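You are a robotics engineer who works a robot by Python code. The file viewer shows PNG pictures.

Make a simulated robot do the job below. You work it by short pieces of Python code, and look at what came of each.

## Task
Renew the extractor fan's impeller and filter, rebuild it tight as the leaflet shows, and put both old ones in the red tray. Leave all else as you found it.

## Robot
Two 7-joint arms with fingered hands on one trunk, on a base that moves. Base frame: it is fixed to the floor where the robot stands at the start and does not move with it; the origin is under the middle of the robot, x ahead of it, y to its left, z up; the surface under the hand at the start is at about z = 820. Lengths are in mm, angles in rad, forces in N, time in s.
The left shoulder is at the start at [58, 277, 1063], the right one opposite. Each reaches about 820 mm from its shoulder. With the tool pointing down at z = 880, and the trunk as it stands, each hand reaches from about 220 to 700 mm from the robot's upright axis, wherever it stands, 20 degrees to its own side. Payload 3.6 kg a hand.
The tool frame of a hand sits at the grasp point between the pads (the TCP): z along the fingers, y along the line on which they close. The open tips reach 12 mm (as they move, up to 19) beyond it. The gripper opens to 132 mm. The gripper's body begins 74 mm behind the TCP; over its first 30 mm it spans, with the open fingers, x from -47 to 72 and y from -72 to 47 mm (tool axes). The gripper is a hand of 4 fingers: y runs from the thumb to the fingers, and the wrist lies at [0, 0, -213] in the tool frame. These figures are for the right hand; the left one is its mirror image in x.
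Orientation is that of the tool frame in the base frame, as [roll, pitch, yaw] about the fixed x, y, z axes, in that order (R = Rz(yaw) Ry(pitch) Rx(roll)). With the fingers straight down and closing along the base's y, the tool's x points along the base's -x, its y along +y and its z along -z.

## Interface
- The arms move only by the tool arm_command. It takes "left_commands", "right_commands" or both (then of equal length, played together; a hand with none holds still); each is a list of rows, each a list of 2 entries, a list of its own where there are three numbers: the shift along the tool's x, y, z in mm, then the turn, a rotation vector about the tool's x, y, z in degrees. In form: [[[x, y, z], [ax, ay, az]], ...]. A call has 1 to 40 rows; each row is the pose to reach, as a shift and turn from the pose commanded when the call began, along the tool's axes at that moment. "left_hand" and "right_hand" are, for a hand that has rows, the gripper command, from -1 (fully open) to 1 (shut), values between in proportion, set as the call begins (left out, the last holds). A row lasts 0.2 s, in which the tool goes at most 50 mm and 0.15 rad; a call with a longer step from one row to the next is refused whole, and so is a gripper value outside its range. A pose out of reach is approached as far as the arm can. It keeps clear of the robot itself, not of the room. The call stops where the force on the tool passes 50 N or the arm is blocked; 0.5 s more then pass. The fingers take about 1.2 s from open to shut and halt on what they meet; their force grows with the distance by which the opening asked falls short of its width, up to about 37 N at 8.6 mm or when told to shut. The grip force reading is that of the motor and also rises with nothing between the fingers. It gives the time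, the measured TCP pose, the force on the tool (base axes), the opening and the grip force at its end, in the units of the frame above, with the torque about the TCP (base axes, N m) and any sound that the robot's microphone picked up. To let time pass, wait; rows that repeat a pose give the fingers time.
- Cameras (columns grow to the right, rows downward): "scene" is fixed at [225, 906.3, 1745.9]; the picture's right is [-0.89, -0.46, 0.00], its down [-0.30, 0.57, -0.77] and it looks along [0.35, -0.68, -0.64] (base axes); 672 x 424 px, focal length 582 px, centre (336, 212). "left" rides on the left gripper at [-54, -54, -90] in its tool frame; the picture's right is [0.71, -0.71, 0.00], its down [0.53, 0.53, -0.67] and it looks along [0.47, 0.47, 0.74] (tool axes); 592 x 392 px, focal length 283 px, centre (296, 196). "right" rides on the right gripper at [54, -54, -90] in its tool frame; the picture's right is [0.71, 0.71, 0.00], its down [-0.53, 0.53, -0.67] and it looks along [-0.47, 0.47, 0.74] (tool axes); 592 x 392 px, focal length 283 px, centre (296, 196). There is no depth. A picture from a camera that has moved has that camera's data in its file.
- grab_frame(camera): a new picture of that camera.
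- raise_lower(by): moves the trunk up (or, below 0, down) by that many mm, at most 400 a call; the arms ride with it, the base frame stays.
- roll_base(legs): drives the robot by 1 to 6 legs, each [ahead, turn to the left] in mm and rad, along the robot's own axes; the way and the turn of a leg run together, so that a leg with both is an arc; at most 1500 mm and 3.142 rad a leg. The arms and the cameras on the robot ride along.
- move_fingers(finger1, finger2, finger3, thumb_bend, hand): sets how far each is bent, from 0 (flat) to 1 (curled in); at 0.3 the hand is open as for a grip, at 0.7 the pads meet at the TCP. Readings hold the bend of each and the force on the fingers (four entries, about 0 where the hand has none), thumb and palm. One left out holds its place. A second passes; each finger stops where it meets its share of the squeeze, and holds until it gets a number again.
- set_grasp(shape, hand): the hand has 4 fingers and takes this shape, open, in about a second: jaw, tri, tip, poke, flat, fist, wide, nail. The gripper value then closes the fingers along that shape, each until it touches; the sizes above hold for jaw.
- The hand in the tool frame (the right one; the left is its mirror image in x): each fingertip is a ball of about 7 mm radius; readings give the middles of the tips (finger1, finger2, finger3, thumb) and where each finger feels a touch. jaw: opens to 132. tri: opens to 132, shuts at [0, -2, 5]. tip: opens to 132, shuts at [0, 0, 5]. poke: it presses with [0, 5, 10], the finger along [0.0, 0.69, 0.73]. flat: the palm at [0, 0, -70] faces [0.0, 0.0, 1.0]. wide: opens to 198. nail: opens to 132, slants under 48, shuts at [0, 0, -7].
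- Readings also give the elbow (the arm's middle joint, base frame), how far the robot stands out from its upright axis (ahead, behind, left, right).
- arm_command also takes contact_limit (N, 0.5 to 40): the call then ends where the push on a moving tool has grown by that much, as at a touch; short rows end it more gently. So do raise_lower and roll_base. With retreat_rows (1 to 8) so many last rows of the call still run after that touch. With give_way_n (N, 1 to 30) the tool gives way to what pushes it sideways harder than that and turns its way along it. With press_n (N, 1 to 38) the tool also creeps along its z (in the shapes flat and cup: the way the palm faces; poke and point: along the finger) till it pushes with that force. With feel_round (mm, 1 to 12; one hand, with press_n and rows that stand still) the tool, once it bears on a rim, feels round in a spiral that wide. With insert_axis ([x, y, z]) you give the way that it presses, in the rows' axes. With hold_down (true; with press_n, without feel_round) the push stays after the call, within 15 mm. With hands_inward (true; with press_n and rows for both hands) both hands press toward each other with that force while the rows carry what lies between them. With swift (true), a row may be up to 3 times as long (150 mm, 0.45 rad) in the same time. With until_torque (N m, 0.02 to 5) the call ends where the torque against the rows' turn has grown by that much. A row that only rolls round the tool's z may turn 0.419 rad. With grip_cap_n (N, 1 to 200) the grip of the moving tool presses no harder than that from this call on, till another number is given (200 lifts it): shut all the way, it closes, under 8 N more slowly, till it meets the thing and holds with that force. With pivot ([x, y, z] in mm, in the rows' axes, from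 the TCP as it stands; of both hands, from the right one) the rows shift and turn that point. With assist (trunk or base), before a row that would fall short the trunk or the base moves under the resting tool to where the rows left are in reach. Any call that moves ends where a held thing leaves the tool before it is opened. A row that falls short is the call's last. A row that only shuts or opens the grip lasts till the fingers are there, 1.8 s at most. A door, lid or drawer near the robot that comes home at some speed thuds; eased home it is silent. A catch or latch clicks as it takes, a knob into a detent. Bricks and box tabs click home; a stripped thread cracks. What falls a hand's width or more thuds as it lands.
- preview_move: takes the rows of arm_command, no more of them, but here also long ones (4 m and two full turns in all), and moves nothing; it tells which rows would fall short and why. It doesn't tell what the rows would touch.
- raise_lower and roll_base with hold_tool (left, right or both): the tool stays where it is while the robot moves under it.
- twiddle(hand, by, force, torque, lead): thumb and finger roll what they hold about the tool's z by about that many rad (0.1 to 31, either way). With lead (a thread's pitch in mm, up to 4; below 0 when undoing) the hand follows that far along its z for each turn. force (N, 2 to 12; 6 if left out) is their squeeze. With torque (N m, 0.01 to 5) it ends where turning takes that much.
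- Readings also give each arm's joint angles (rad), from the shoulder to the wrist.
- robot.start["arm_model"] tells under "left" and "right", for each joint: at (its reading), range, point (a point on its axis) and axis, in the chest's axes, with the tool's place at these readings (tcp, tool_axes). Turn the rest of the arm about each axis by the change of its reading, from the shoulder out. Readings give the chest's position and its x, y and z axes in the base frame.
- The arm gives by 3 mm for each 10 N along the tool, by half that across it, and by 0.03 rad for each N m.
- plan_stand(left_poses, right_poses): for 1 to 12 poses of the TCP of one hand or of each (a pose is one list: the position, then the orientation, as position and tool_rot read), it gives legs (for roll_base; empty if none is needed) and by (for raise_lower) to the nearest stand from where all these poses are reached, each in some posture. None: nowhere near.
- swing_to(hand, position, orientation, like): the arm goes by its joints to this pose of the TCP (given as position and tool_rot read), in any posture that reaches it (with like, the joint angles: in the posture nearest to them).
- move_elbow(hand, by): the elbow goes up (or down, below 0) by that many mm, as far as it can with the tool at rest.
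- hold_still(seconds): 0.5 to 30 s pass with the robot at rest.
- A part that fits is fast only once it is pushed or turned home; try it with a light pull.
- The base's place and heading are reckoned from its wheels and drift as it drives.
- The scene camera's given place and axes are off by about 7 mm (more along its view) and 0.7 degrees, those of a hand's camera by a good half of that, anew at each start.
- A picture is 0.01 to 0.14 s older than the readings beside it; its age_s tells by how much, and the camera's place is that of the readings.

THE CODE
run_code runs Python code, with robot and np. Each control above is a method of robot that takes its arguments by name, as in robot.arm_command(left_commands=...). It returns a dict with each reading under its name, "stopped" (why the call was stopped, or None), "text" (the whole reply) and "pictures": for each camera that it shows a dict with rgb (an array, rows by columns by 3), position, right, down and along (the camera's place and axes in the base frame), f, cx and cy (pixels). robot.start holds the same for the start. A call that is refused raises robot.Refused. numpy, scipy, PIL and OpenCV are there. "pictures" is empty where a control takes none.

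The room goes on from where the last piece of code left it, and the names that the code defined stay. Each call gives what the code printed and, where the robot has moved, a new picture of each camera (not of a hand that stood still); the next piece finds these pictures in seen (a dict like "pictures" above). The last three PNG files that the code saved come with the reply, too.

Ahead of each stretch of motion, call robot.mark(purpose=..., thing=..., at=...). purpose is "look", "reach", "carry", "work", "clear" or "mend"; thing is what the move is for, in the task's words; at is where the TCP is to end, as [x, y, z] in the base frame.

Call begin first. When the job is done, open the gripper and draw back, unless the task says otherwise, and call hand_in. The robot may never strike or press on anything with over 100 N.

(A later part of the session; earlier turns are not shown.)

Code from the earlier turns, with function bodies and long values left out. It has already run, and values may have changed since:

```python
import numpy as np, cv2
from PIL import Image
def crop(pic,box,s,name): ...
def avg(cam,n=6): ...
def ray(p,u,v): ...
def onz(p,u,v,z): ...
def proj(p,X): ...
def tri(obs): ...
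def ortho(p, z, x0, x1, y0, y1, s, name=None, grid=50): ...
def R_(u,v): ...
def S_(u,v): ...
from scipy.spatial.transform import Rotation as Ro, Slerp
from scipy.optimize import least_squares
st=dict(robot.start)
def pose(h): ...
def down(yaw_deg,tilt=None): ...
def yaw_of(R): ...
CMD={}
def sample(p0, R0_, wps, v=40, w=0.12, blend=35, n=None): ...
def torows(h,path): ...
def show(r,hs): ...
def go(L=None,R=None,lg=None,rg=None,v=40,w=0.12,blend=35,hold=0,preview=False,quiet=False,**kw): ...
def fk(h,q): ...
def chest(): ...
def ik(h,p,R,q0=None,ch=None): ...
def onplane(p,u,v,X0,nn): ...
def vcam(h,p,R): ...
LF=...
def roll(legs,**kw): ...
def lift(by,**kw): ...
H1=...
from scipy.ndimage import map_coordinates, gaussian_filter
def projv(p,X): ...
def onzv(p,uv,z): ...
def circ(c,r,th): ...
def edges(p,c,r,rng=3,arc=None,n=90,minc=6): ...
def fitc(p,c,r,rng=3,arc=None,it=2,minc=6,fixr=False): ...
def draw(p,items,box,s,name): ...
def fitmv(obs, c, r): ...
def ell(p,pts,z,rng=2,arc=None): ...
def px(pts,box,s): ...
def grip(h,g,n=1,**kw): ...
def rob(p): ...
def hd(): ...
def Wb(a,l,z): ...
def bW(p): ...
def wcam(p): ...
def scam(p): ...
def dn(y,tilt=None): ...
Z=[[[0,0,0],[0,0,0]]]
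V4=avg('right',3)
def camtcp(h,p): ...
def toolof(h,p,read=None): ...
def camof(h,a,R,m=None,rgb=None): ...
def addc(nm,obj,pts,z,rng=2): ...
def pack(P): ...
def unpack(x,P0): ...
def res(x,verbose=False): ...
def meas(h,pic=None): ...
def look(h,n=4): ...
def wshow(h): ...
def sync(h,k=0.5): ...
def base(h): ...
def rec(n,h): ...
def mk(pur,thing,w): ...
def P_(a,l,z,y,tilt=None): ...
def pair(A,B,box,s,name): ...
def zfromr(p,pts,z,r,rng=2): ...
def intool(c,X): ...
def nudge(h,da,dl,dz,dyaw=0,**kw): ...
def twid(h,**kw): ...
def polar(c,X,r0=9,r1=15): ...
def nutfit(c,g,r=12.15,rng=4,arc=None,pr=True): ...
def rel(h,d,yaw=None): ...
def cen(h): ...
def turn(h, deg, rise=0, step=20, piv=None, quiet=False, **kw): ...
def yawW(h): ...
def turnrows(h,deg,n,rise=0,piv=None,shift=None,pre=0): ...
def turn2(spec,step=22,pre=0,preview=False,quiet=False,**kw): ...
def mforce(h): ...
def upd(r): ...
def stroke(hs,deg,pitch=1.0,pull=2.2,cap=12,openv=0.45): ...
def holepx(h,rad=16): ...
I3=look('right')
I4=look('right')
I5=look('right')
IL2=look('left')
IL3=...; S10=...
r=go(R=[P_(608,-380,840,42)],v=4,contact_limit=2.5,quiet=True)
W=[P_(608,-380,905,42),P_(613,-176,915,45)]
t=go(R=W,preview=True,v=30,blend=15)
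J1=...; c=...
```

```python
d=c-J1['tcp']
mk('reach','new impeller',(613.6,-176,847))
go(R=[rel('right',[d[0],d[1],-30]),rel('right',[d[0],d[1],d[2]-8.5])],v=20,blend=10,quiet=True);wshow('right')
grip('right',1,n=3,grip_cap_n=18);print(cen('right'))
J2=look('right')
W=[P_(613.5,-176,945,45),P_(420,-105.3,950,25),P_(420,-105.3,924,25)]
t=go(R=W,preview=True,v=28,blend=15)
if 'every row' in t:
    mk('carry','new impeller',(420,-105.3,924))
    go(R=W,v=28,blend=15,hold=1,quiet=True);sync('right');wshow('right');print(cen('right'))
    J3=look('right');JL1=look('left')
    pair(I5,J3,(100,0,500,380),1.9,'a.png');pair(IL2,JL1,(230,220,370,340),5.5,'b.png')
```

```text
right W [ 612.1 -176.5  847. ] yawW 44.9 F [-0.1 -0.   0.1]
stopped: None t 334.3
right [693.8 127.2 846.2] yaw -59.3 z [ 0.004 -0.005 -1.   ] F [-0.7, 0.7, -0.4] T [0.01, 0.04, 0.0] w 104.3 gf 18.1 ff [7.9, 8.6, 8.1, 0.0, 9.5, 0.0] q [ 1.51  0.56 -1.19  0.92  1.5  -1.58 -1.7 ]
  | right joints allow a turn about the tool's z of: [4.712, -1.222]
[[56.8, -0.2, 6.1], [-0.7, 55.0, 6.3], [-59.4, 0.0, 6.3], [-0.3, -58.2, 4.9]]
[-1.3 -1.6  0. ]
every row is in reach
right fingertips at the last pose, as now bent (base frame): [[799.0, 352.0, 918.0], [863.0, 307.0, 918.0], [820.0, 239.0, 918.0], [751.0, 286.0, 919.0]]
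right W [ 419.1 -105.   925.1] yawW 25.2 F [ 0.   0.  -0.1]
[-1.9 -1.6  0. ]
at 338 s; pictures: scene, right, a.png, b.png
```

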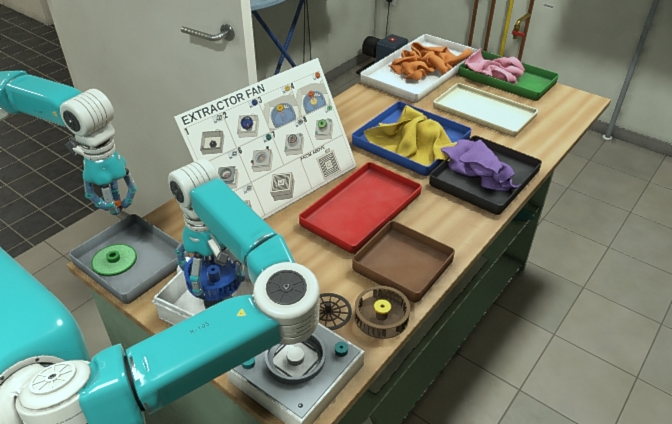

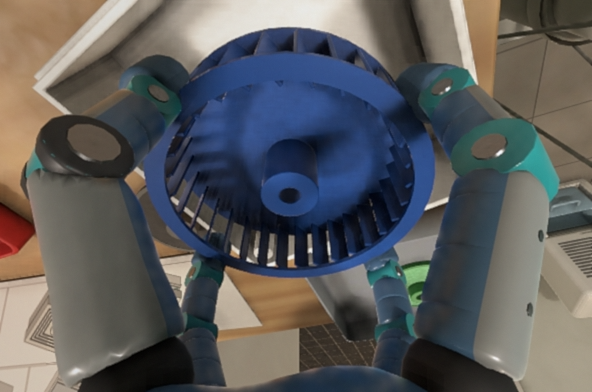

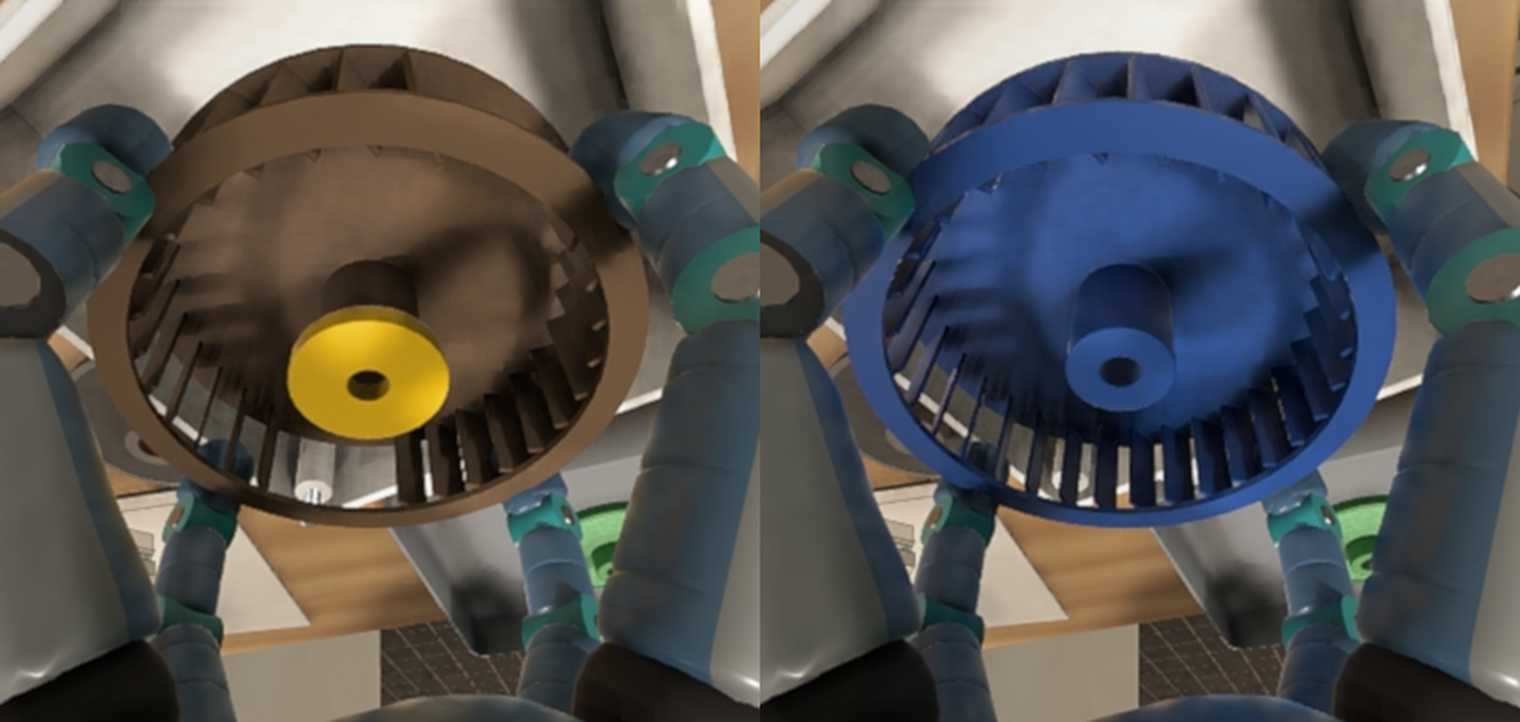

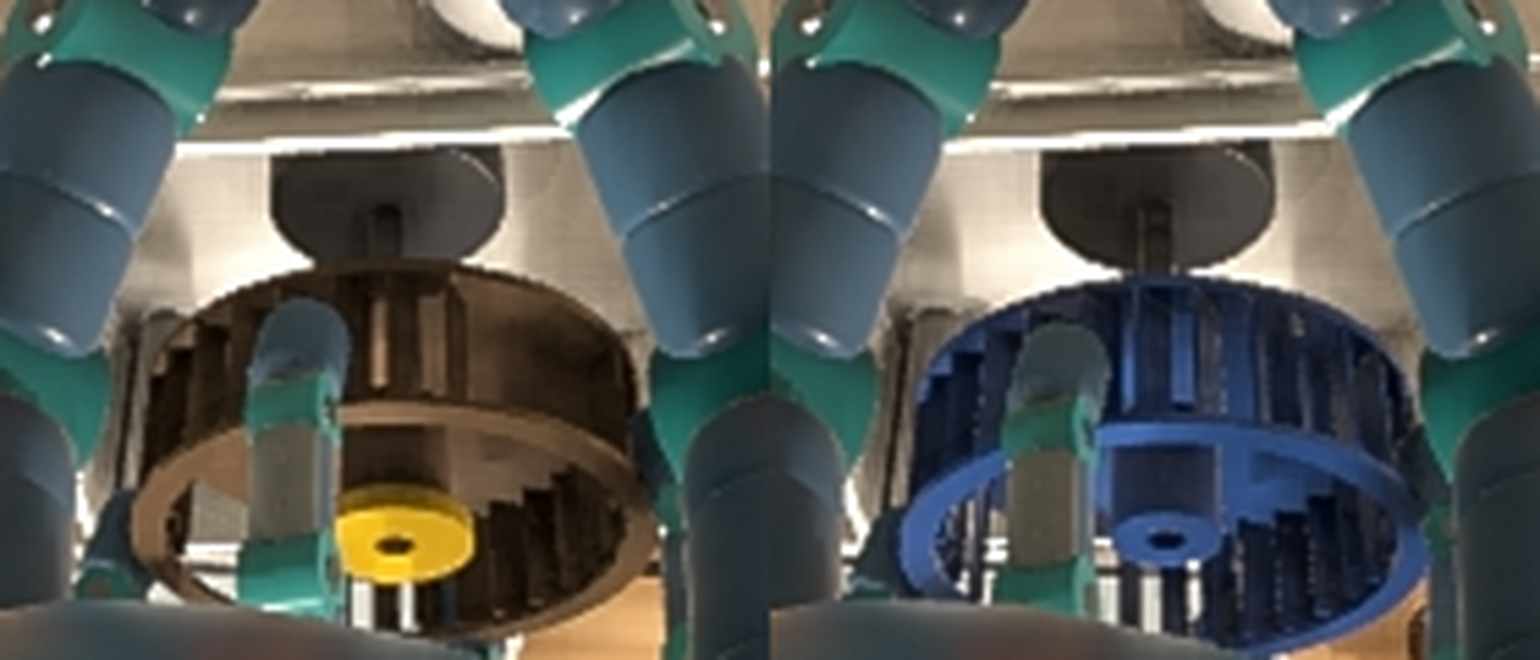

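```python
def rimtool(c):
    X,E,m=zfromr(c,px([(375,410),(1095,410),(735,127),(735,688)],(0,0),2.5),c['tcp'][2]+8.5,54.7,rng=6); return X,intool(c,X).round(2),round(m,2)
for n in('I3','I5','J2','J3'): print(n,globals()[n]['tcp'].round(1),rimtool(globals()[n]))
def regshift(A,B,zs,masks,name=None):
    # how far B's picture content is shifted from A's, in ortho views at height z
    out=[]
    for z,(a0,a1,l0,l1) in zip(zs,masks):
        s=4;ia=cv2.cvtColor(ortho(A,z,a0,a1,l0,l1,s,None,0),cv2.COLOR_RGB2GRAY).astype(np.float32);ib=cv2.cvtColor(ortho(B,z,a0-4,a1+4,l0-4,l1+4,s,None,0),cv2.COLOR_RGB2GRAY).astype(np.float32)
        R_=cv2.matchTemplate(ib,ia,cv2.TM_CCOEFF_NORMED);_,mx,_,loc=cv2.minMaxLoc(R_)
        out.append(((16-loc[1])/s,(16-loc[0])/s,round(mx,2)))
    return out
a=ortho(I5,889,310,540,-220,10,3.3,None,20);b=ortho(J3,889,310,540,-220,10,3.3,None,20);Image.fromarray(np.hstack([a,b])).save('a.png')
print(regshift(I5,J3,[889],[(505,528,-180,-158)]))
```

```text
I3 [ 419.7 -105.4  867.8] (array([ 419.68244076, -106.20126516,  876.57731905]), array([ 0.33, -0.7 , -8.73]), 0.08)
I5 [ 420.2 -104.6  919.3] (array([ 420.19826162, -105.34050763,  927.83531144]), array([ 0.31, -0.67, -8.56]), 0.1)
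J2 [ 612.4 -176.8  847.2] (array([ 614.39717566, -176.67661532,  855.05442886]), array([-1.54, -1.34, -7.89]), 0.14)
J3 [ 419.1 -105.   925.1] (array([ 420.98650806, -105.05430223,  932.8810103 ]), array([-1.68, -0.84, -7.82]), 0.14)
[(0.75, -0.25, 0.61)]
at 338 s; pictures: a.png
```

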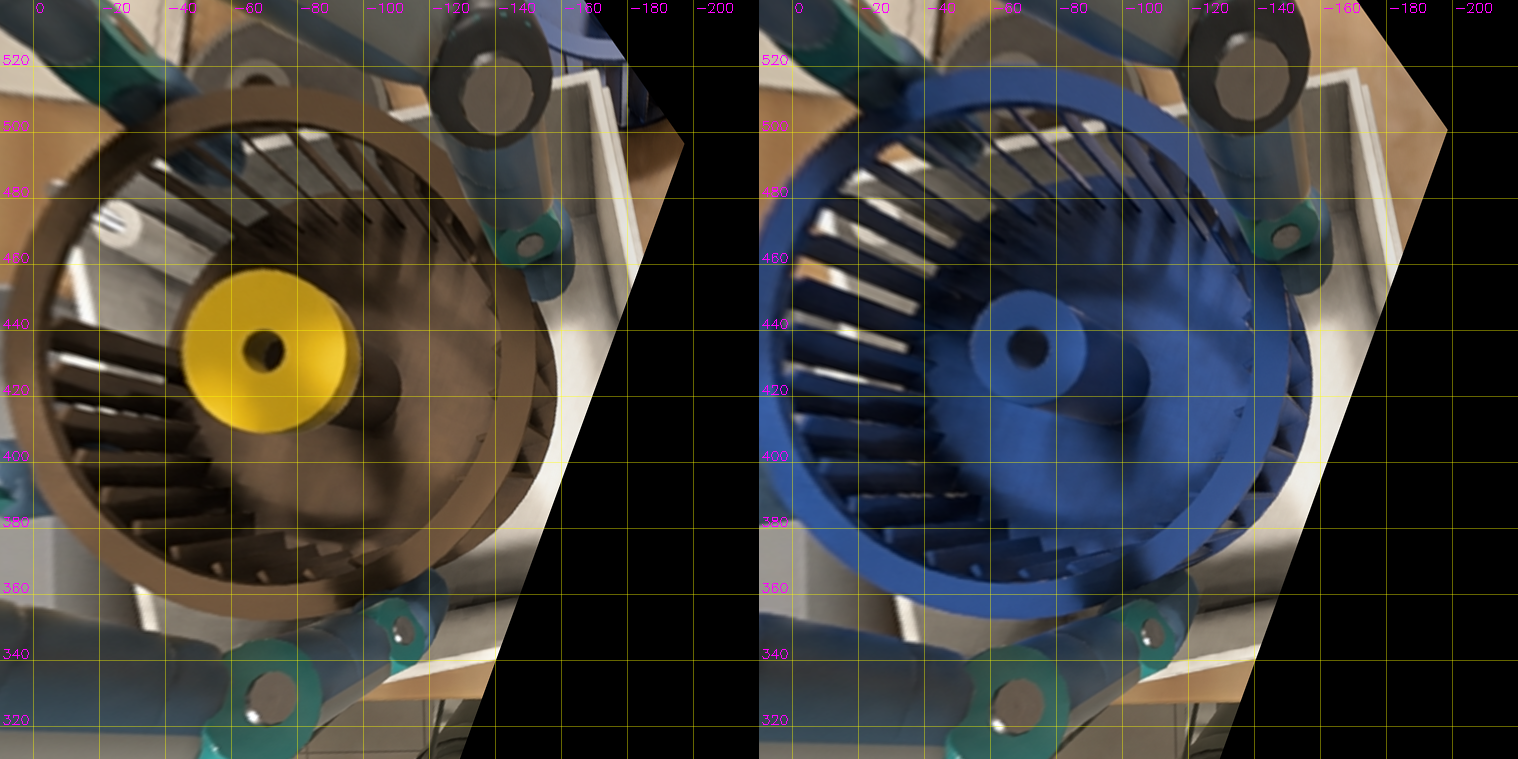

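```python
mk('work','new impeller',(419,-105.4,868.5))
r=go(R=[rel('right',[-0.3,-0.4,-5]),rel('right',[-0.3,-0.4,-62])],v=4,blend=2,contact_limit=6,quiet=True);print(r['stopped'],[l for l in r['text'].split('\n') if 'heard' in l]);wshow('right')
J4=look('right');print(rimtool(J4))
pair(I3,J4,(100,0,500,380),1.9,'a.png')
```

```text
stopped in row 10 (right hand): the force on the tool changed by as much as was asked; the commanded pose now lies on the row's line, as far along as the tool got []
right W [ 418.6 -107.   898.7] yawW 25.1 F [ 0.1 -0.1  3. ]
(array([ 420.42275758, -107.26050918,  906.79202264]), array([-1.51, -1.  , -8.06]), 0.1)
at 340 s; pictures: scene, right, a.png
```

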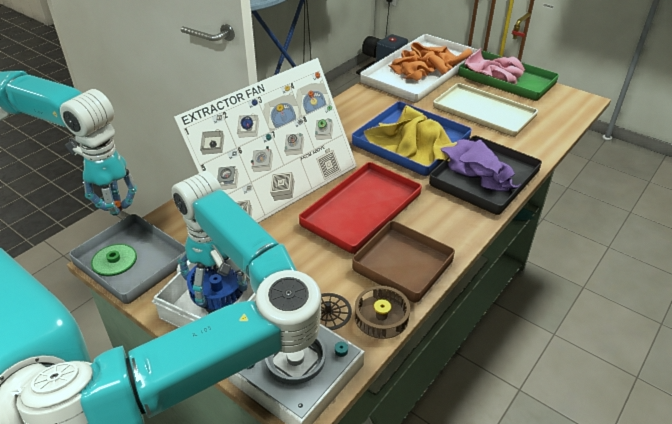

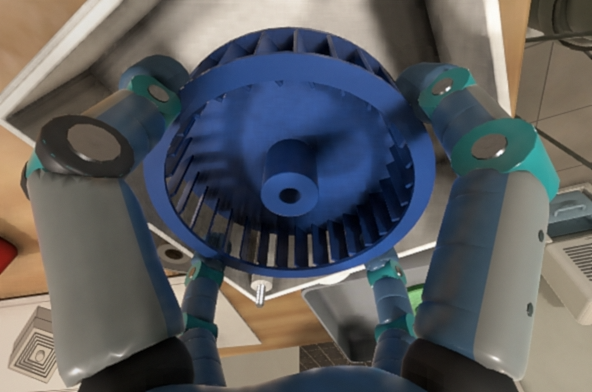

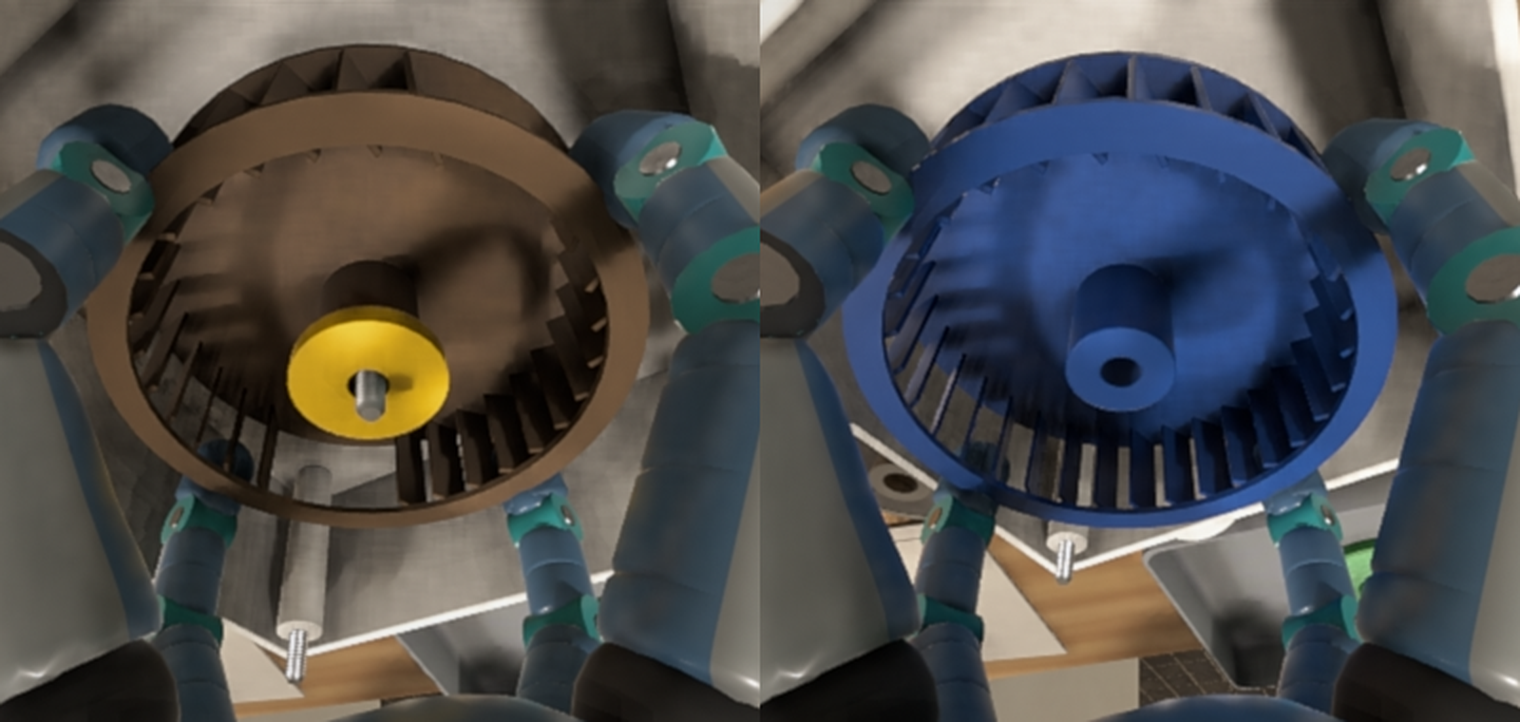

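```python
def feel(h,rad,n,rows=1,**kw):
    r=upd(robot.arm_command(**{h+'_commands':Z*rows},press_n=n,feel_round=rad,**kw));CMD[h]=None
    show(r,[h]);wshow(h);return r
print(regshift(I4,J4,[889],[(462,492,-40,-5)]),regshift(I5,J4,[889],[(505,525,-180,-160)]))
r=feel('right',2,6)
J5=look('right');print(rimtool(J5))
pair(I3,J5,(100,0,500,380),1.9,'a.png')
```

```text
[(-1.25, -1.5, 0.96)] [(-1.75, 0.0, 0.57)]
stopped: None t 357.0
right [809.3 298.4 899.8] yaw -79.1 z [-0.001 -0.001 -1.   ] F [0.1, -1.3, -0.4] T [0.0, -0.01, -0.03] w 99.9 gf 17.7 ff [17.0, 17.1, 15.7, 0.0, 16.0, 0.0] q [ 1.5   0.75 -1.11  1.88  1.61 -1.7  -0.58]
  | right joints allow a turn about the tool's z of: [3.491, -2.269]
  | the right tool went since the first touch: [1.0, 1.2, 1.0]
right W [ 417.7 -105.4  900.8] yawW 25.1 F [ 1.2  0.4 -0.4]
(array([ 419.70992999, -105.87652584,  908.87125165]), array([-1.62, -1.3 , -8.11]), 0.13)
at 357 s; pictures: scene, a.png
```

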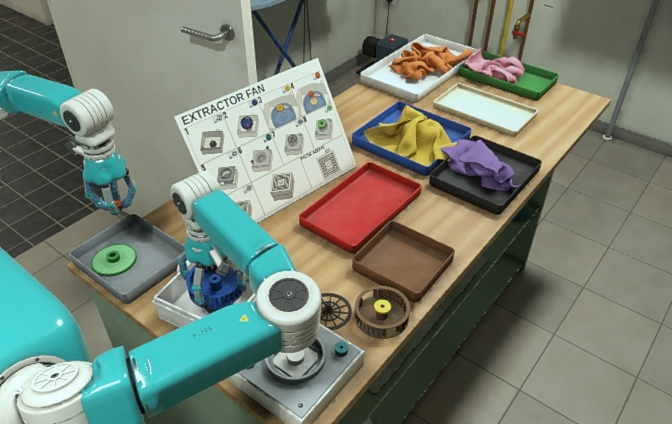

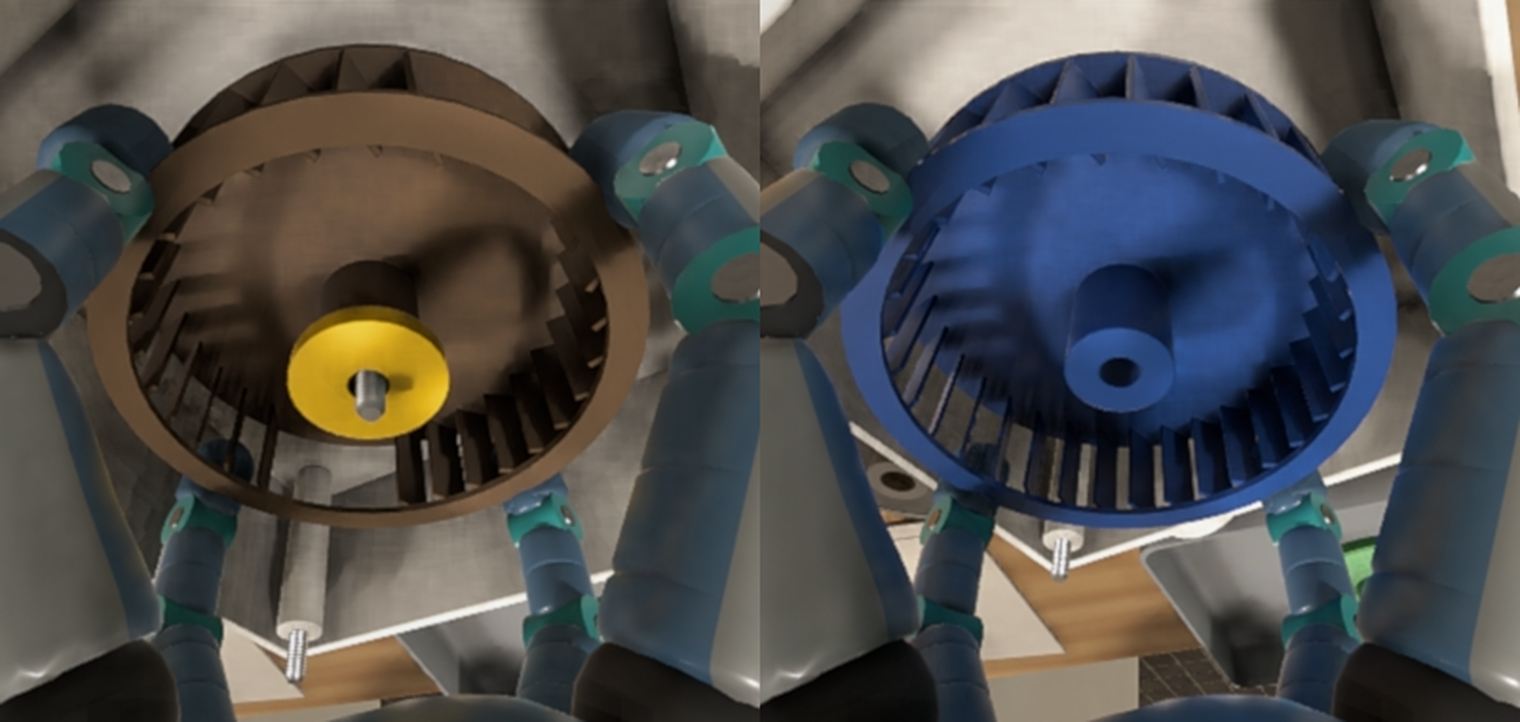

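```python
def tile(items,name,h=500):
    ims=[]
    for p,box in items:
        im=Image.fromarray(p['rgb']).crop(box); s=h/im.height; im=im.resize((int(im.width*s),h),Image.BICUBIC); a=np.array(im).astype(float)
        ims.append((255*(a/255)**0.6).astype(np.uint8))
    Image.fromarray(np.hstack(ims)).save(name)
tile([(V4,(250,52,290,92)),(H1,(268,59,308,99)),(J1,(275,97,315,137))],'a.png')
tile([(IL3,(275,240,325,295)),(S10,(200,280,236,320)),(LF,(550,190,585,225))],'b.png',560)
JL2=look('left');pair(JL1,JL2,(230,220,370,340),5.5,'c.png')
```

```text
at 357 s; pictures: a.png, b.png, c.png
```

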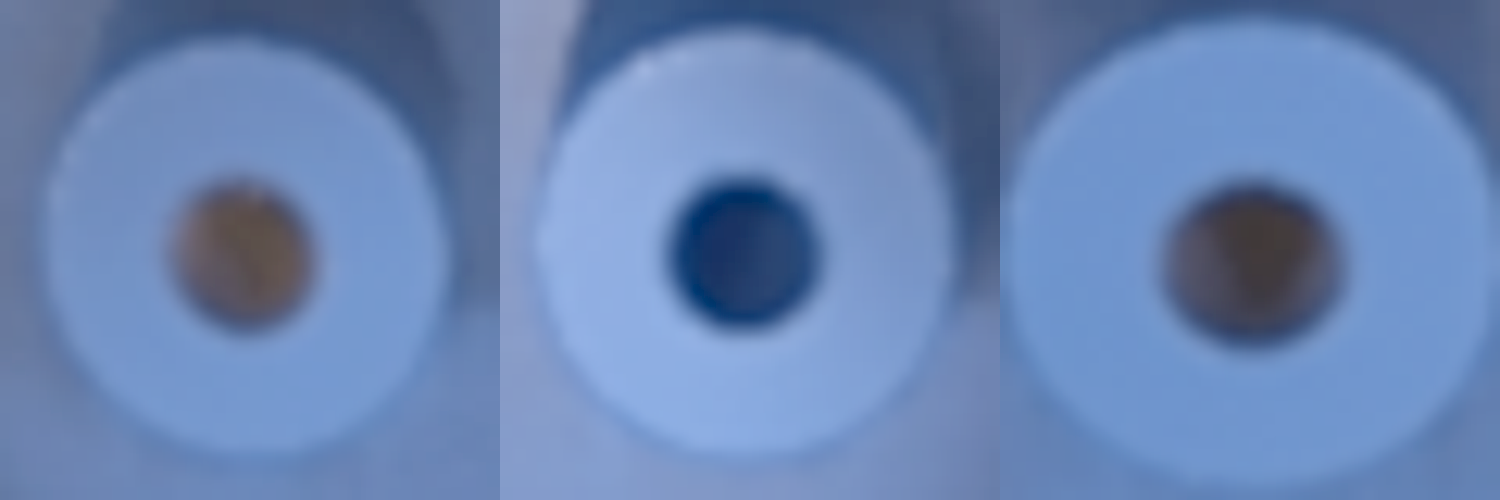

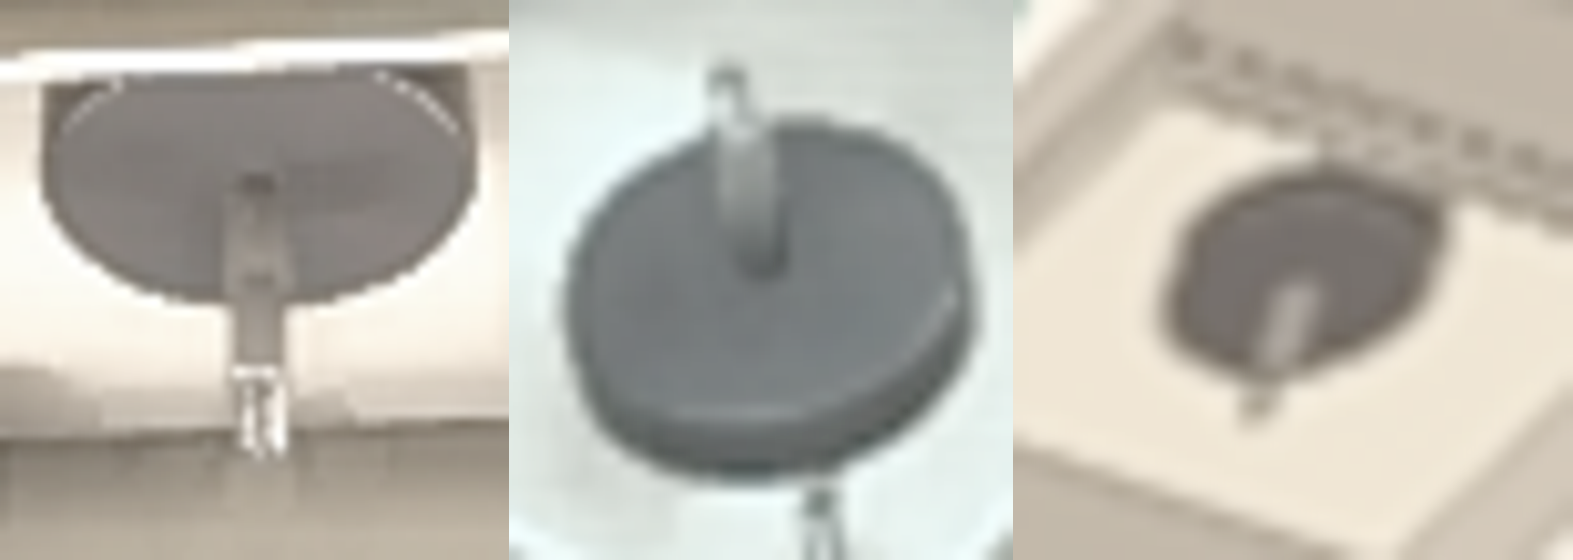

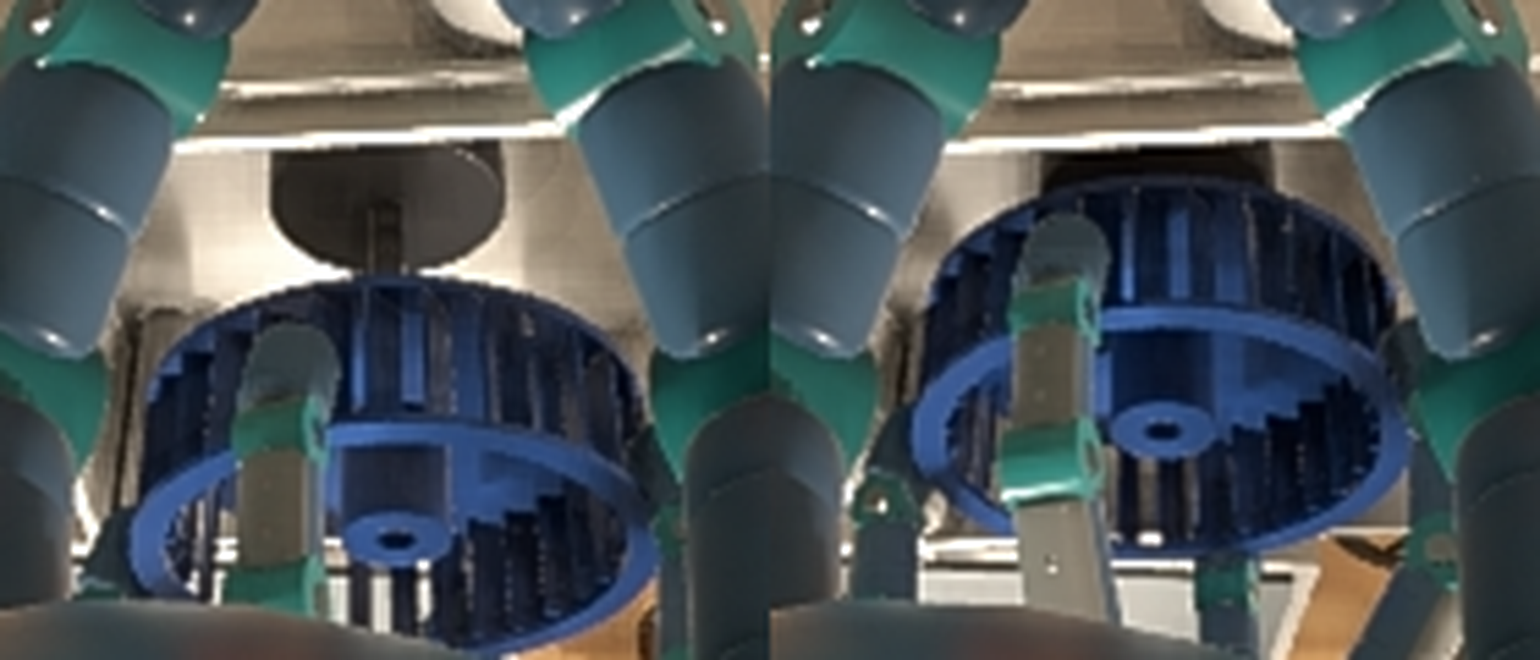

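```python
a=ortho(I4,889,310,540,-220,10,3.3,None,20);b=ortho(J5,889,310,540,-220,10,3.3,None,20);Image.fromarray(np.hstack([a,b])).save('a.png')
def moved(c,d):
    q=dict(c);q['position']=c['position']+d[:3];q['tcp']=c['tcp']+d[:3]
    if len(d)>3:
        Rr=Ro.from_rotvec(np.radians(d[3:]))
        for k in('right','down','along'): q[k]=Rr.apply(c[k])
        q['R']=Rr*c['R'];q['position']=q['tcp']+Rr.apply(c['position']-c['tcp'])
    return q
def stripes(c,H,off,z,step=4,rng=5,half=78):
    # bright strip (wall top) centre points near the model square H=(a,l,rot)
    Rh=Ro.from_euler('z',H[2],degrees=True); im=c['rgb'].astype(float).min(-1); out=[]
    for k in range(4):
        Rk=Rh*Ro.from_euler('z',90*k,degrees=True)
        for t in np.arange(-half,half+1,step):
            s=np.arange(-rng,rng+.01,.1); X=Rk.apply(np.stack([off+s,np.full_like(s,t),0*s],-1))+[H[0],H[1],z]
            if ((X-c['position'])@c['along']).min()<10: continue
            U=projv(c,X)
            if U.min()<2 or U[:,0].max()>590 or U[:,1].max()>390: continue
            pr=map_coordinates(im,[U[:,1]-.5,U[:,0]-.5],order=1); g=gaussian_filter(pr,3,order=1,mode='nearest')
            i=g[:60].argmax()
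            if pr[min(i+12,100)]>170 and g[i]>1.8 and 3<i<58: out.append((k,*U[i]))
    return np.array(out)
HH=[420,-105.3,11.7]
for n in('I1','I3','I4','I5','J3','J4','J5'):
    c=globals()[n];E=stripes(c,HH,82.5,889);X=onzv(c,E[:,1:],889)-[HH[0],HH[1],889];o=[]
    for k in range(4):
        Y=Ro.from_euler('z',HH[2]+90*k,degrees=True).inv().apply(X[E[:,0]==k]) if (E[:,0]==k).any() else np.zeros((0,3))
        o.append((len(Y),np.median(Y[:,0]).round(2) if len(Y) else None,np.median(Y[:,1]).round() if len(Y) else None))
    print(n,o)
draw(J5,[stripes(J5,HH,82.5,889)[:,1:]],(0,0,592,392),2.5,'b.png')
```

```text
I1 [(31, np.float64(80.4), np.float64(18.0)), (39, np.float64(80.1), np.float64(2.0)), (3, np.float64(81.8), np.float64(14.0)), (3, np.float64(81.7), np.float64(74.0))]
I3 [(9, np.float64(78.6), np.float64(62.0)), (22, np.float64(78.0), np.float64(-36.0)), (22, np.float64(81.3), np.float64(-36.0)), (1, np.float64(81.2), np.float64(14.0))]
I4 [(13, np.float64(80.5), np.float64(54.0)), (24, np.float64(79.65), np.float64(-32.0)), (10, np.float64(81.7), np.float64(4.0)), (8, np.float64(81.95), np.float64(36.0))]
I5 [(8, np.float64(80.2), np.float64(-24.0)), (11, np.float64(79.9), np.float64(-42.0)), (7, np.float64(81.8), np.float64(2.0)), (13, np.float64(81.1), np.float64(54.0))]
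J3 [(11, np.float64(80.8), np.float64(-2.0)), (9, np.float64(80.4), np.float64(-22.0)), (7, np.float64(81.2), np.float64(2.0)), (13, np.float64(81.3), np.float64(54.0))]
J4 [(13, np.float64(79.1), np.float64(54.0)), (26, np.float64(78.65), np.float64(-28.0)), (10, np.float64(82.15), np.float64(4.0)), (13, np.float64(82.0), np.float64(42.0))]
J5 [(14, np.float64(80.8), np.float64(52.0)), (26, np.float64(81.0), np.float64(-28.0)), (9, np.float64(82.1), np.float64(2.0)), (11, np.float64(81.3), np.float64(42.0))]
at 357 s; pictures: a.png, b.png
```

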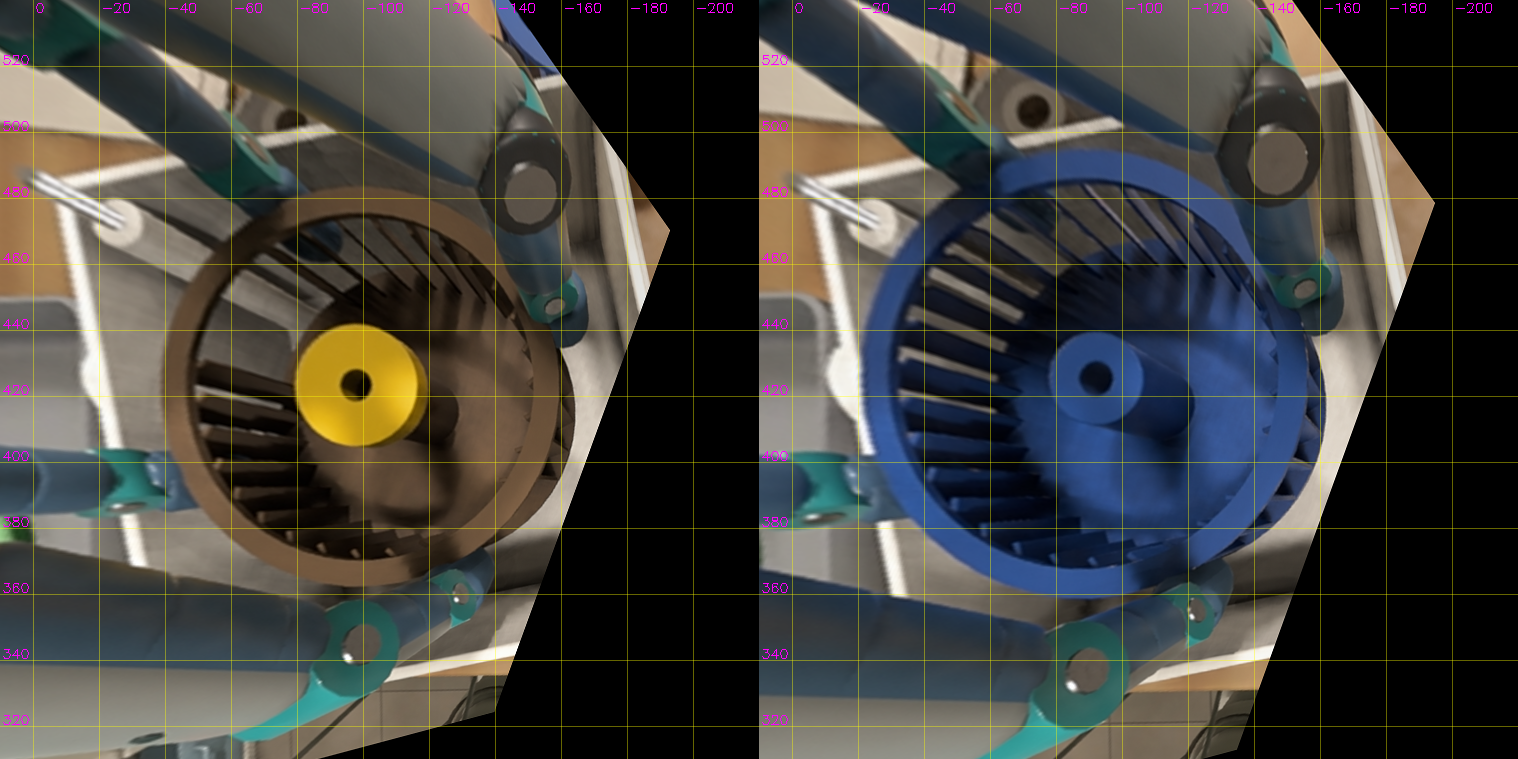

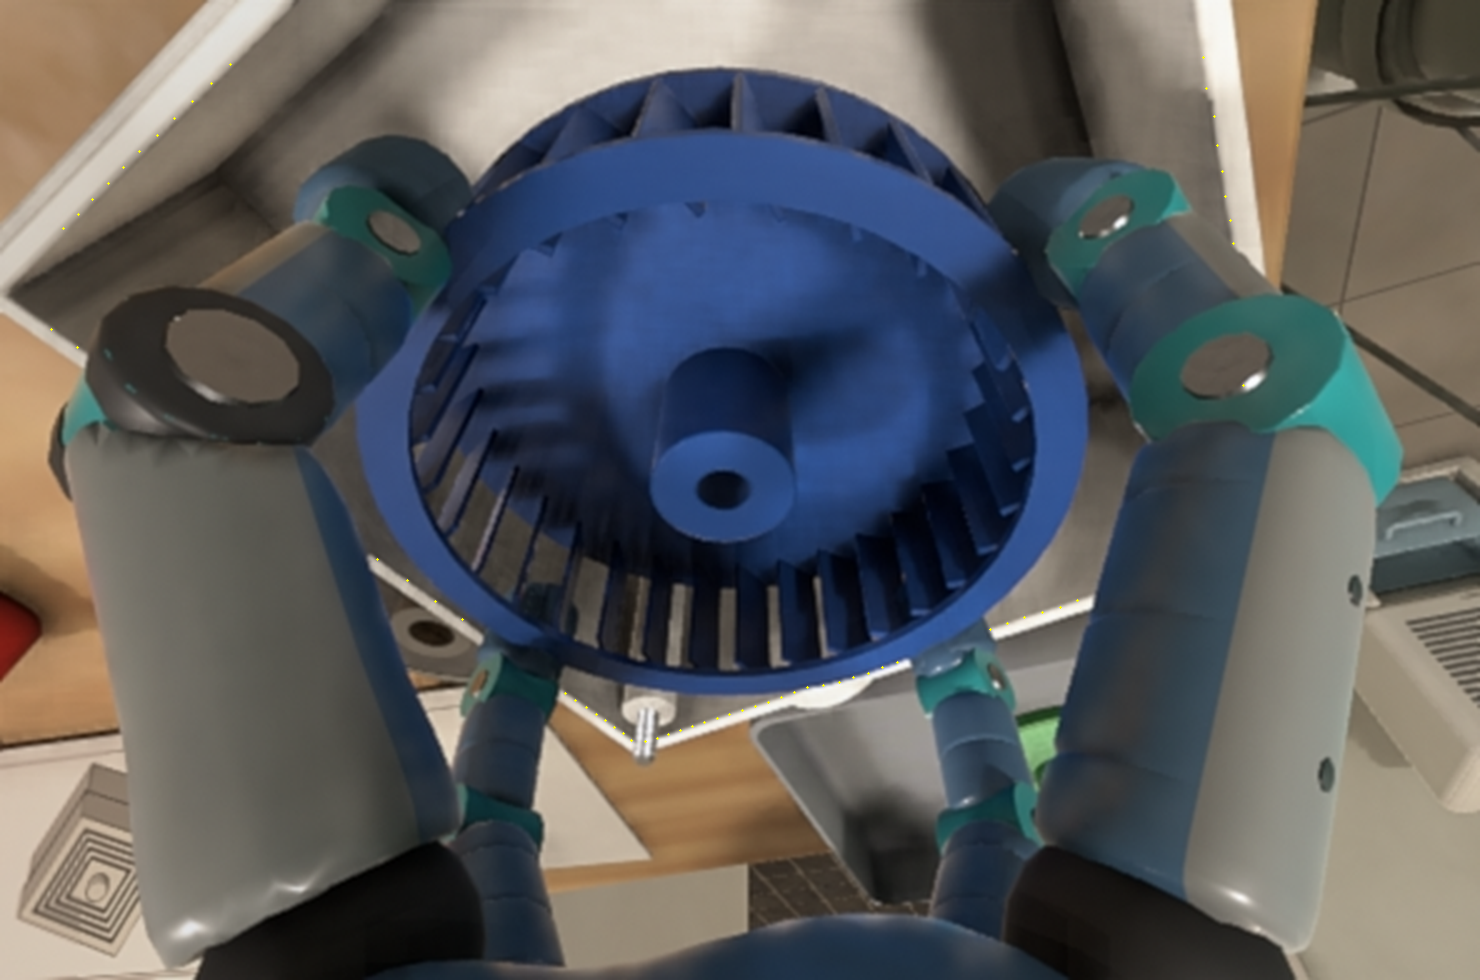

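```python
def housefit(c,H0=None,half=81.0):
    H0=H0 or HH;E=stripes(c,H0,82.5,889)
    def f(a):
        X=onzv(c,E[:,1:],a[3]);t=np.radians(a[2]+90*E[:,0]);return (X[:,0]-a[0])*np.cos(t)+(X[:,1]-a[1])*np.sin(t)-half
    s=least_squares(f,[*H0,889],loss='cauchy',f_scale=.15);return s.x,np.median(abs(s.fun))
def disc5(c,E,X,r):
    # circle with free tilt
    def f(a):
        n=np.array([a[3],a[4],1.]);d=np.array(c['along'])+np.outer((E[:,0]-296)/c['f'],c['right'])+np.outer((E[:,1]-196)/c['f'],c['down'])
        Y=c['position']+d*(((a[:3]-c['position'])@n)/(d@n))[:,None];return np.linalg.norm(Y-a[:3],axis=1)-r
    s=least_squares(f,[*X,0,0],loss='cauchy',f_scale=.1);return s.x
for n in('I2','I3','I4','I5','J3','J4','J5'):
    c=globals()[n];H,m=housefit(c)
    X,E,m2=zfromr(c,px([(375,410),(1095,410),(735,127),(735,688)],(0,0),2.5),c['tcp'][2]+8.5,54.7,rng=6);a=disc5(c,E,X,54.7)
    print(n,'house',H.round(2),round(m,2),'imp-house',(X[:2]-H[:2]).round(2),round(X[2]-H[3],2),'free tilt',(a[:2]-H[:2]).round(2),np.degrees(a[3:]).round(2),'bottom',(a[:2]-36*a[3:]-H[:2]).round(2))
```

```text
I2 house [ 419.78 -105.95   11.61  889.13] 0.08 imp-house [-0.03  0.77] -11.39 free tilt [-0.03  0.76] [0.06 0.12] bottom [-0.06  0.69]
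I3 house [ 419.29 -106.25   11.64  887.97] 0.06 imp-house [0.39 0.05] -11.39 free tilt [0.34 0.06] [-0.02  0.16] bottom [ 0.35 -0.04]
I4 house [ 419.55 -106.37   11.52  888.84] 0.13 imp-house [ 0.49 -0.13] 8.66 free tilt [ 0.45 -0.11] [-0.02  0.2 ] bottom [ 0.46 -0.23]
I5 house [ 419.75 -105.53   11.62  888.35] 0.18 imp-house [0.45 0.19] 39.48 free tilt [0.43 0.19] [0.02 0.2 ] bottom [0.42 0.06]
J3 house [ 419.91 -105.7    11.76  888.91] 0.09 imp-house [1.08 0.65] 43.97 free tilt [1.2  0.62] [0.27 0.13] bottom [1.03 0.54]
J4 house [ 418.87 -106.58   11.48  888.2 ] 0.12 imp-house [ 1.56 -0.68] 18.59 free tilt [ 1.61 -0.72] [0.09 0.  ] bottom [ 1.55 -0.72]
J5 house [ 419.09 -105.66   11.5   889.22] 0.11 imp-house [ 0.62 -0.22] 19.65 free tilt [ 0.61 -0.22] [0.08 0.23] bottom [ 0.56 -0.37]
at 357 s; pictures: none, as the robot has not moved
```

```python
def impoff(c):
    H,m=housefit(c);X,E,m2=zfromr(c,px([(375,410),(1095,410),(735,127),(735,688)],(0,0),2.5),c['tcp'][2]+8.5,54.7,rng=6);return (X-H[[0,1,3]]).round(2)
r=go(R=[rel('right',[-0.3,0.35,-0.5]),rel('right',[-0.3,0.35,-37])],v=2.5,blend=0.5,contact_limit=7,quiet=True);print(r['stopped'],[l for l in r['text'].split('\n') if 'heard' in l]);wshow('right')
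J6=look('right');print(impoff(J6))
pair(I3,J6,(100,0,500,380),1.9,'a.png')
```

```text
stopped in row 16 (right hand): the force on the tool changed by as much as was asked; the commanded pose now lies on the row's line, as far along as the tool got []
right W [ 417.5 -105.2  868.4] yawW 25.2 F [-1.1  0.3  2.4]
[  0.61   0.24 -11.29]
at 361 s; pictures: scene, right, a.png
```

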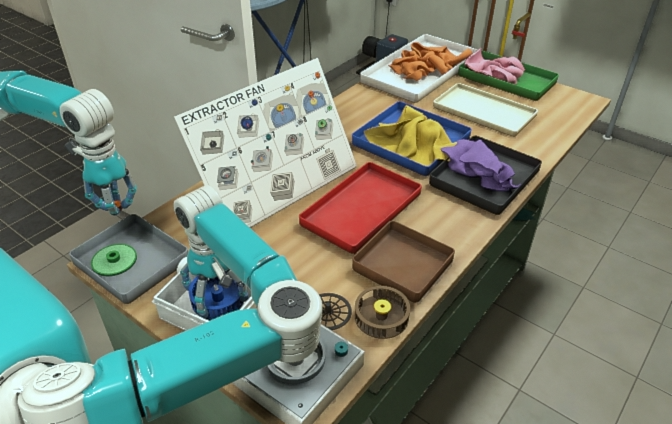

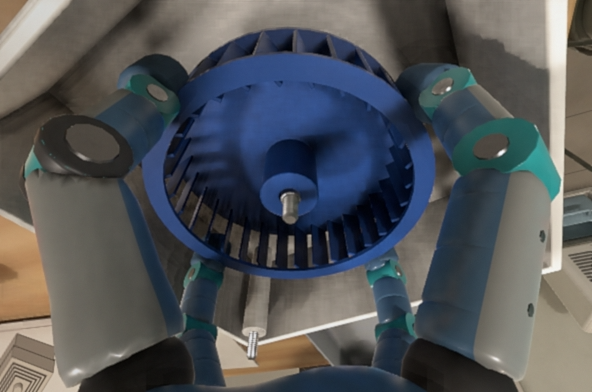

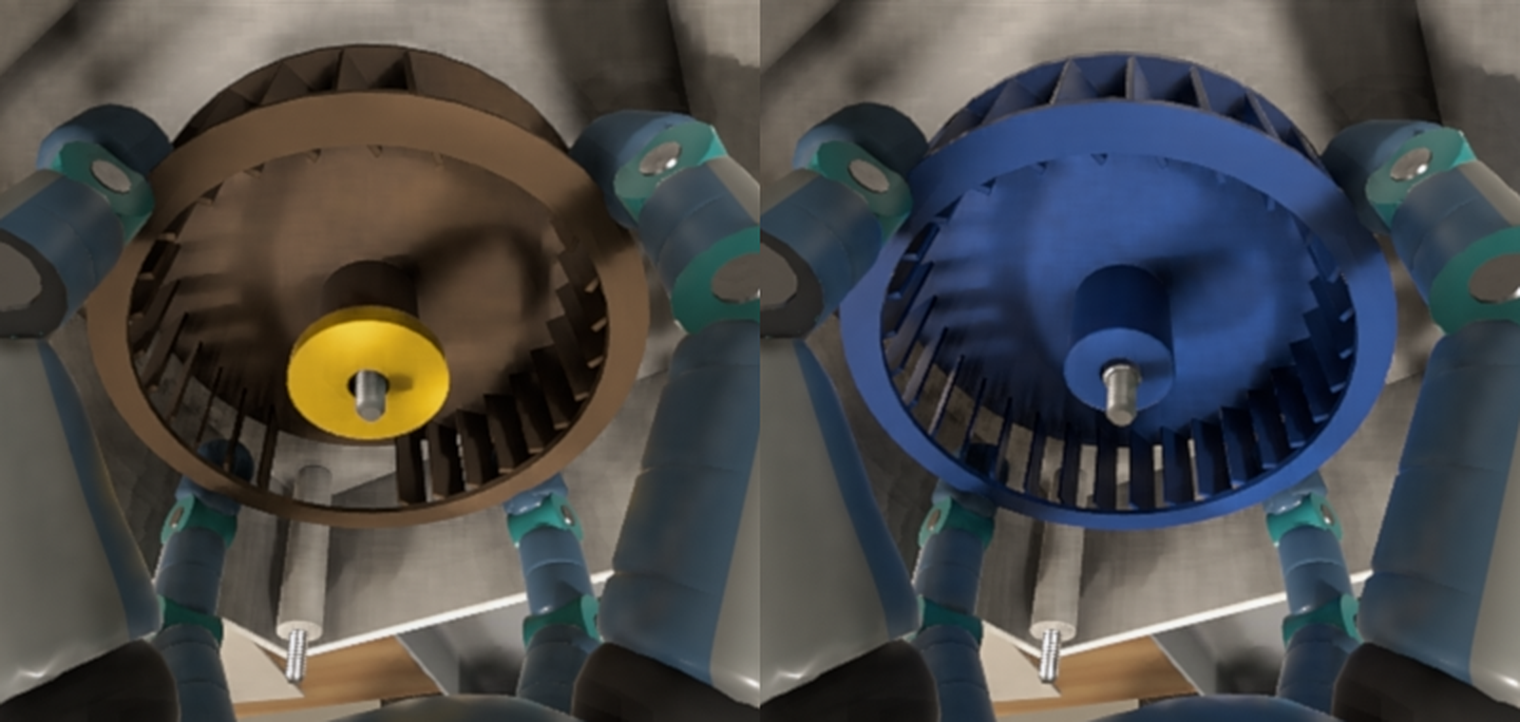

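```python
rec('newimp_on','right')
mk('clear','new impeller',(419,-105,935))
grip('right',-0.86)
J7=look('right');print(impoff(J7))
go(R=[rel('right',[0.6,0,45]),P_(425,-112,940,25)],v=22,blend=10,quiet=True)
J8=look('right')
mk('reach','washer',(609.5,-380,900))
go(R=[P_(590,-355,935,25),P_(609.5,-380,900,25)],rg=0.25,v=38,blend=25,quiet=True);sync('right');wshow('right')
K1=look('right')
c,E,m=zfromr(K1,projv(K1,circ([609.5,-380.5,856],54.7,np.radians([0,90,180,250]))),856,54.7,rng=5);print('rim',c,m,intool(K1,c))
cw,r,E,m=fitc(K1,[c[0],c[1],c[2]+0.3],16.6,rng=3);print('washer',cw,r,m,intool(K1,cw))
draw(K1,[(cw,r),(c,54.7)],(150,0,450,260),4,'a.png')
```

```text
newimp_on (array([ 417.45306338, -105.17529096,  868.42594033]), np.float64(25.162395936014917), 'right')
stopped: None t 362.3
right [809.8 298.5 867.9] yaw -79.1 z [ 0.001 -0.001 -1.   ] F [-0.1, -0.2, -0.1] T [0.02, 0.0, -0.04] w 123.4 gf 0.1 ff [0.0, 0.1, 0.2, 0.1, 0.0, 0.0] q [ 1.45  0.74 -1.14  1.88  1.55 -1.66 -0.58]
  | right joints allow a turn about the tool's z of: [3.491, -2.269]
[[67.9, 0.1, 5.2], [-0.1, 68.2, 4.8], [-67.5, -0.7, 6.4], [0.1, -69.1, 5.5]]
[  0.21   0.75 -11.45]
right W [ 609.3 -380.7  901.7] yawW 24.8 F [ 1.   1.  -0.1]
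rim [ 610.22173678 -379.55937135  855.97690766] 0.09932621395216401 [-1.34423542  0.55917204 45.7242124 ]
washer [ 610.42419586 -379.02183356  856.27690766] 16.578609045561706 0.05600570866405441 [-1.75335173  0.96260174 45.42453778]
at 366 s; pictures: scene, right, a.png
```

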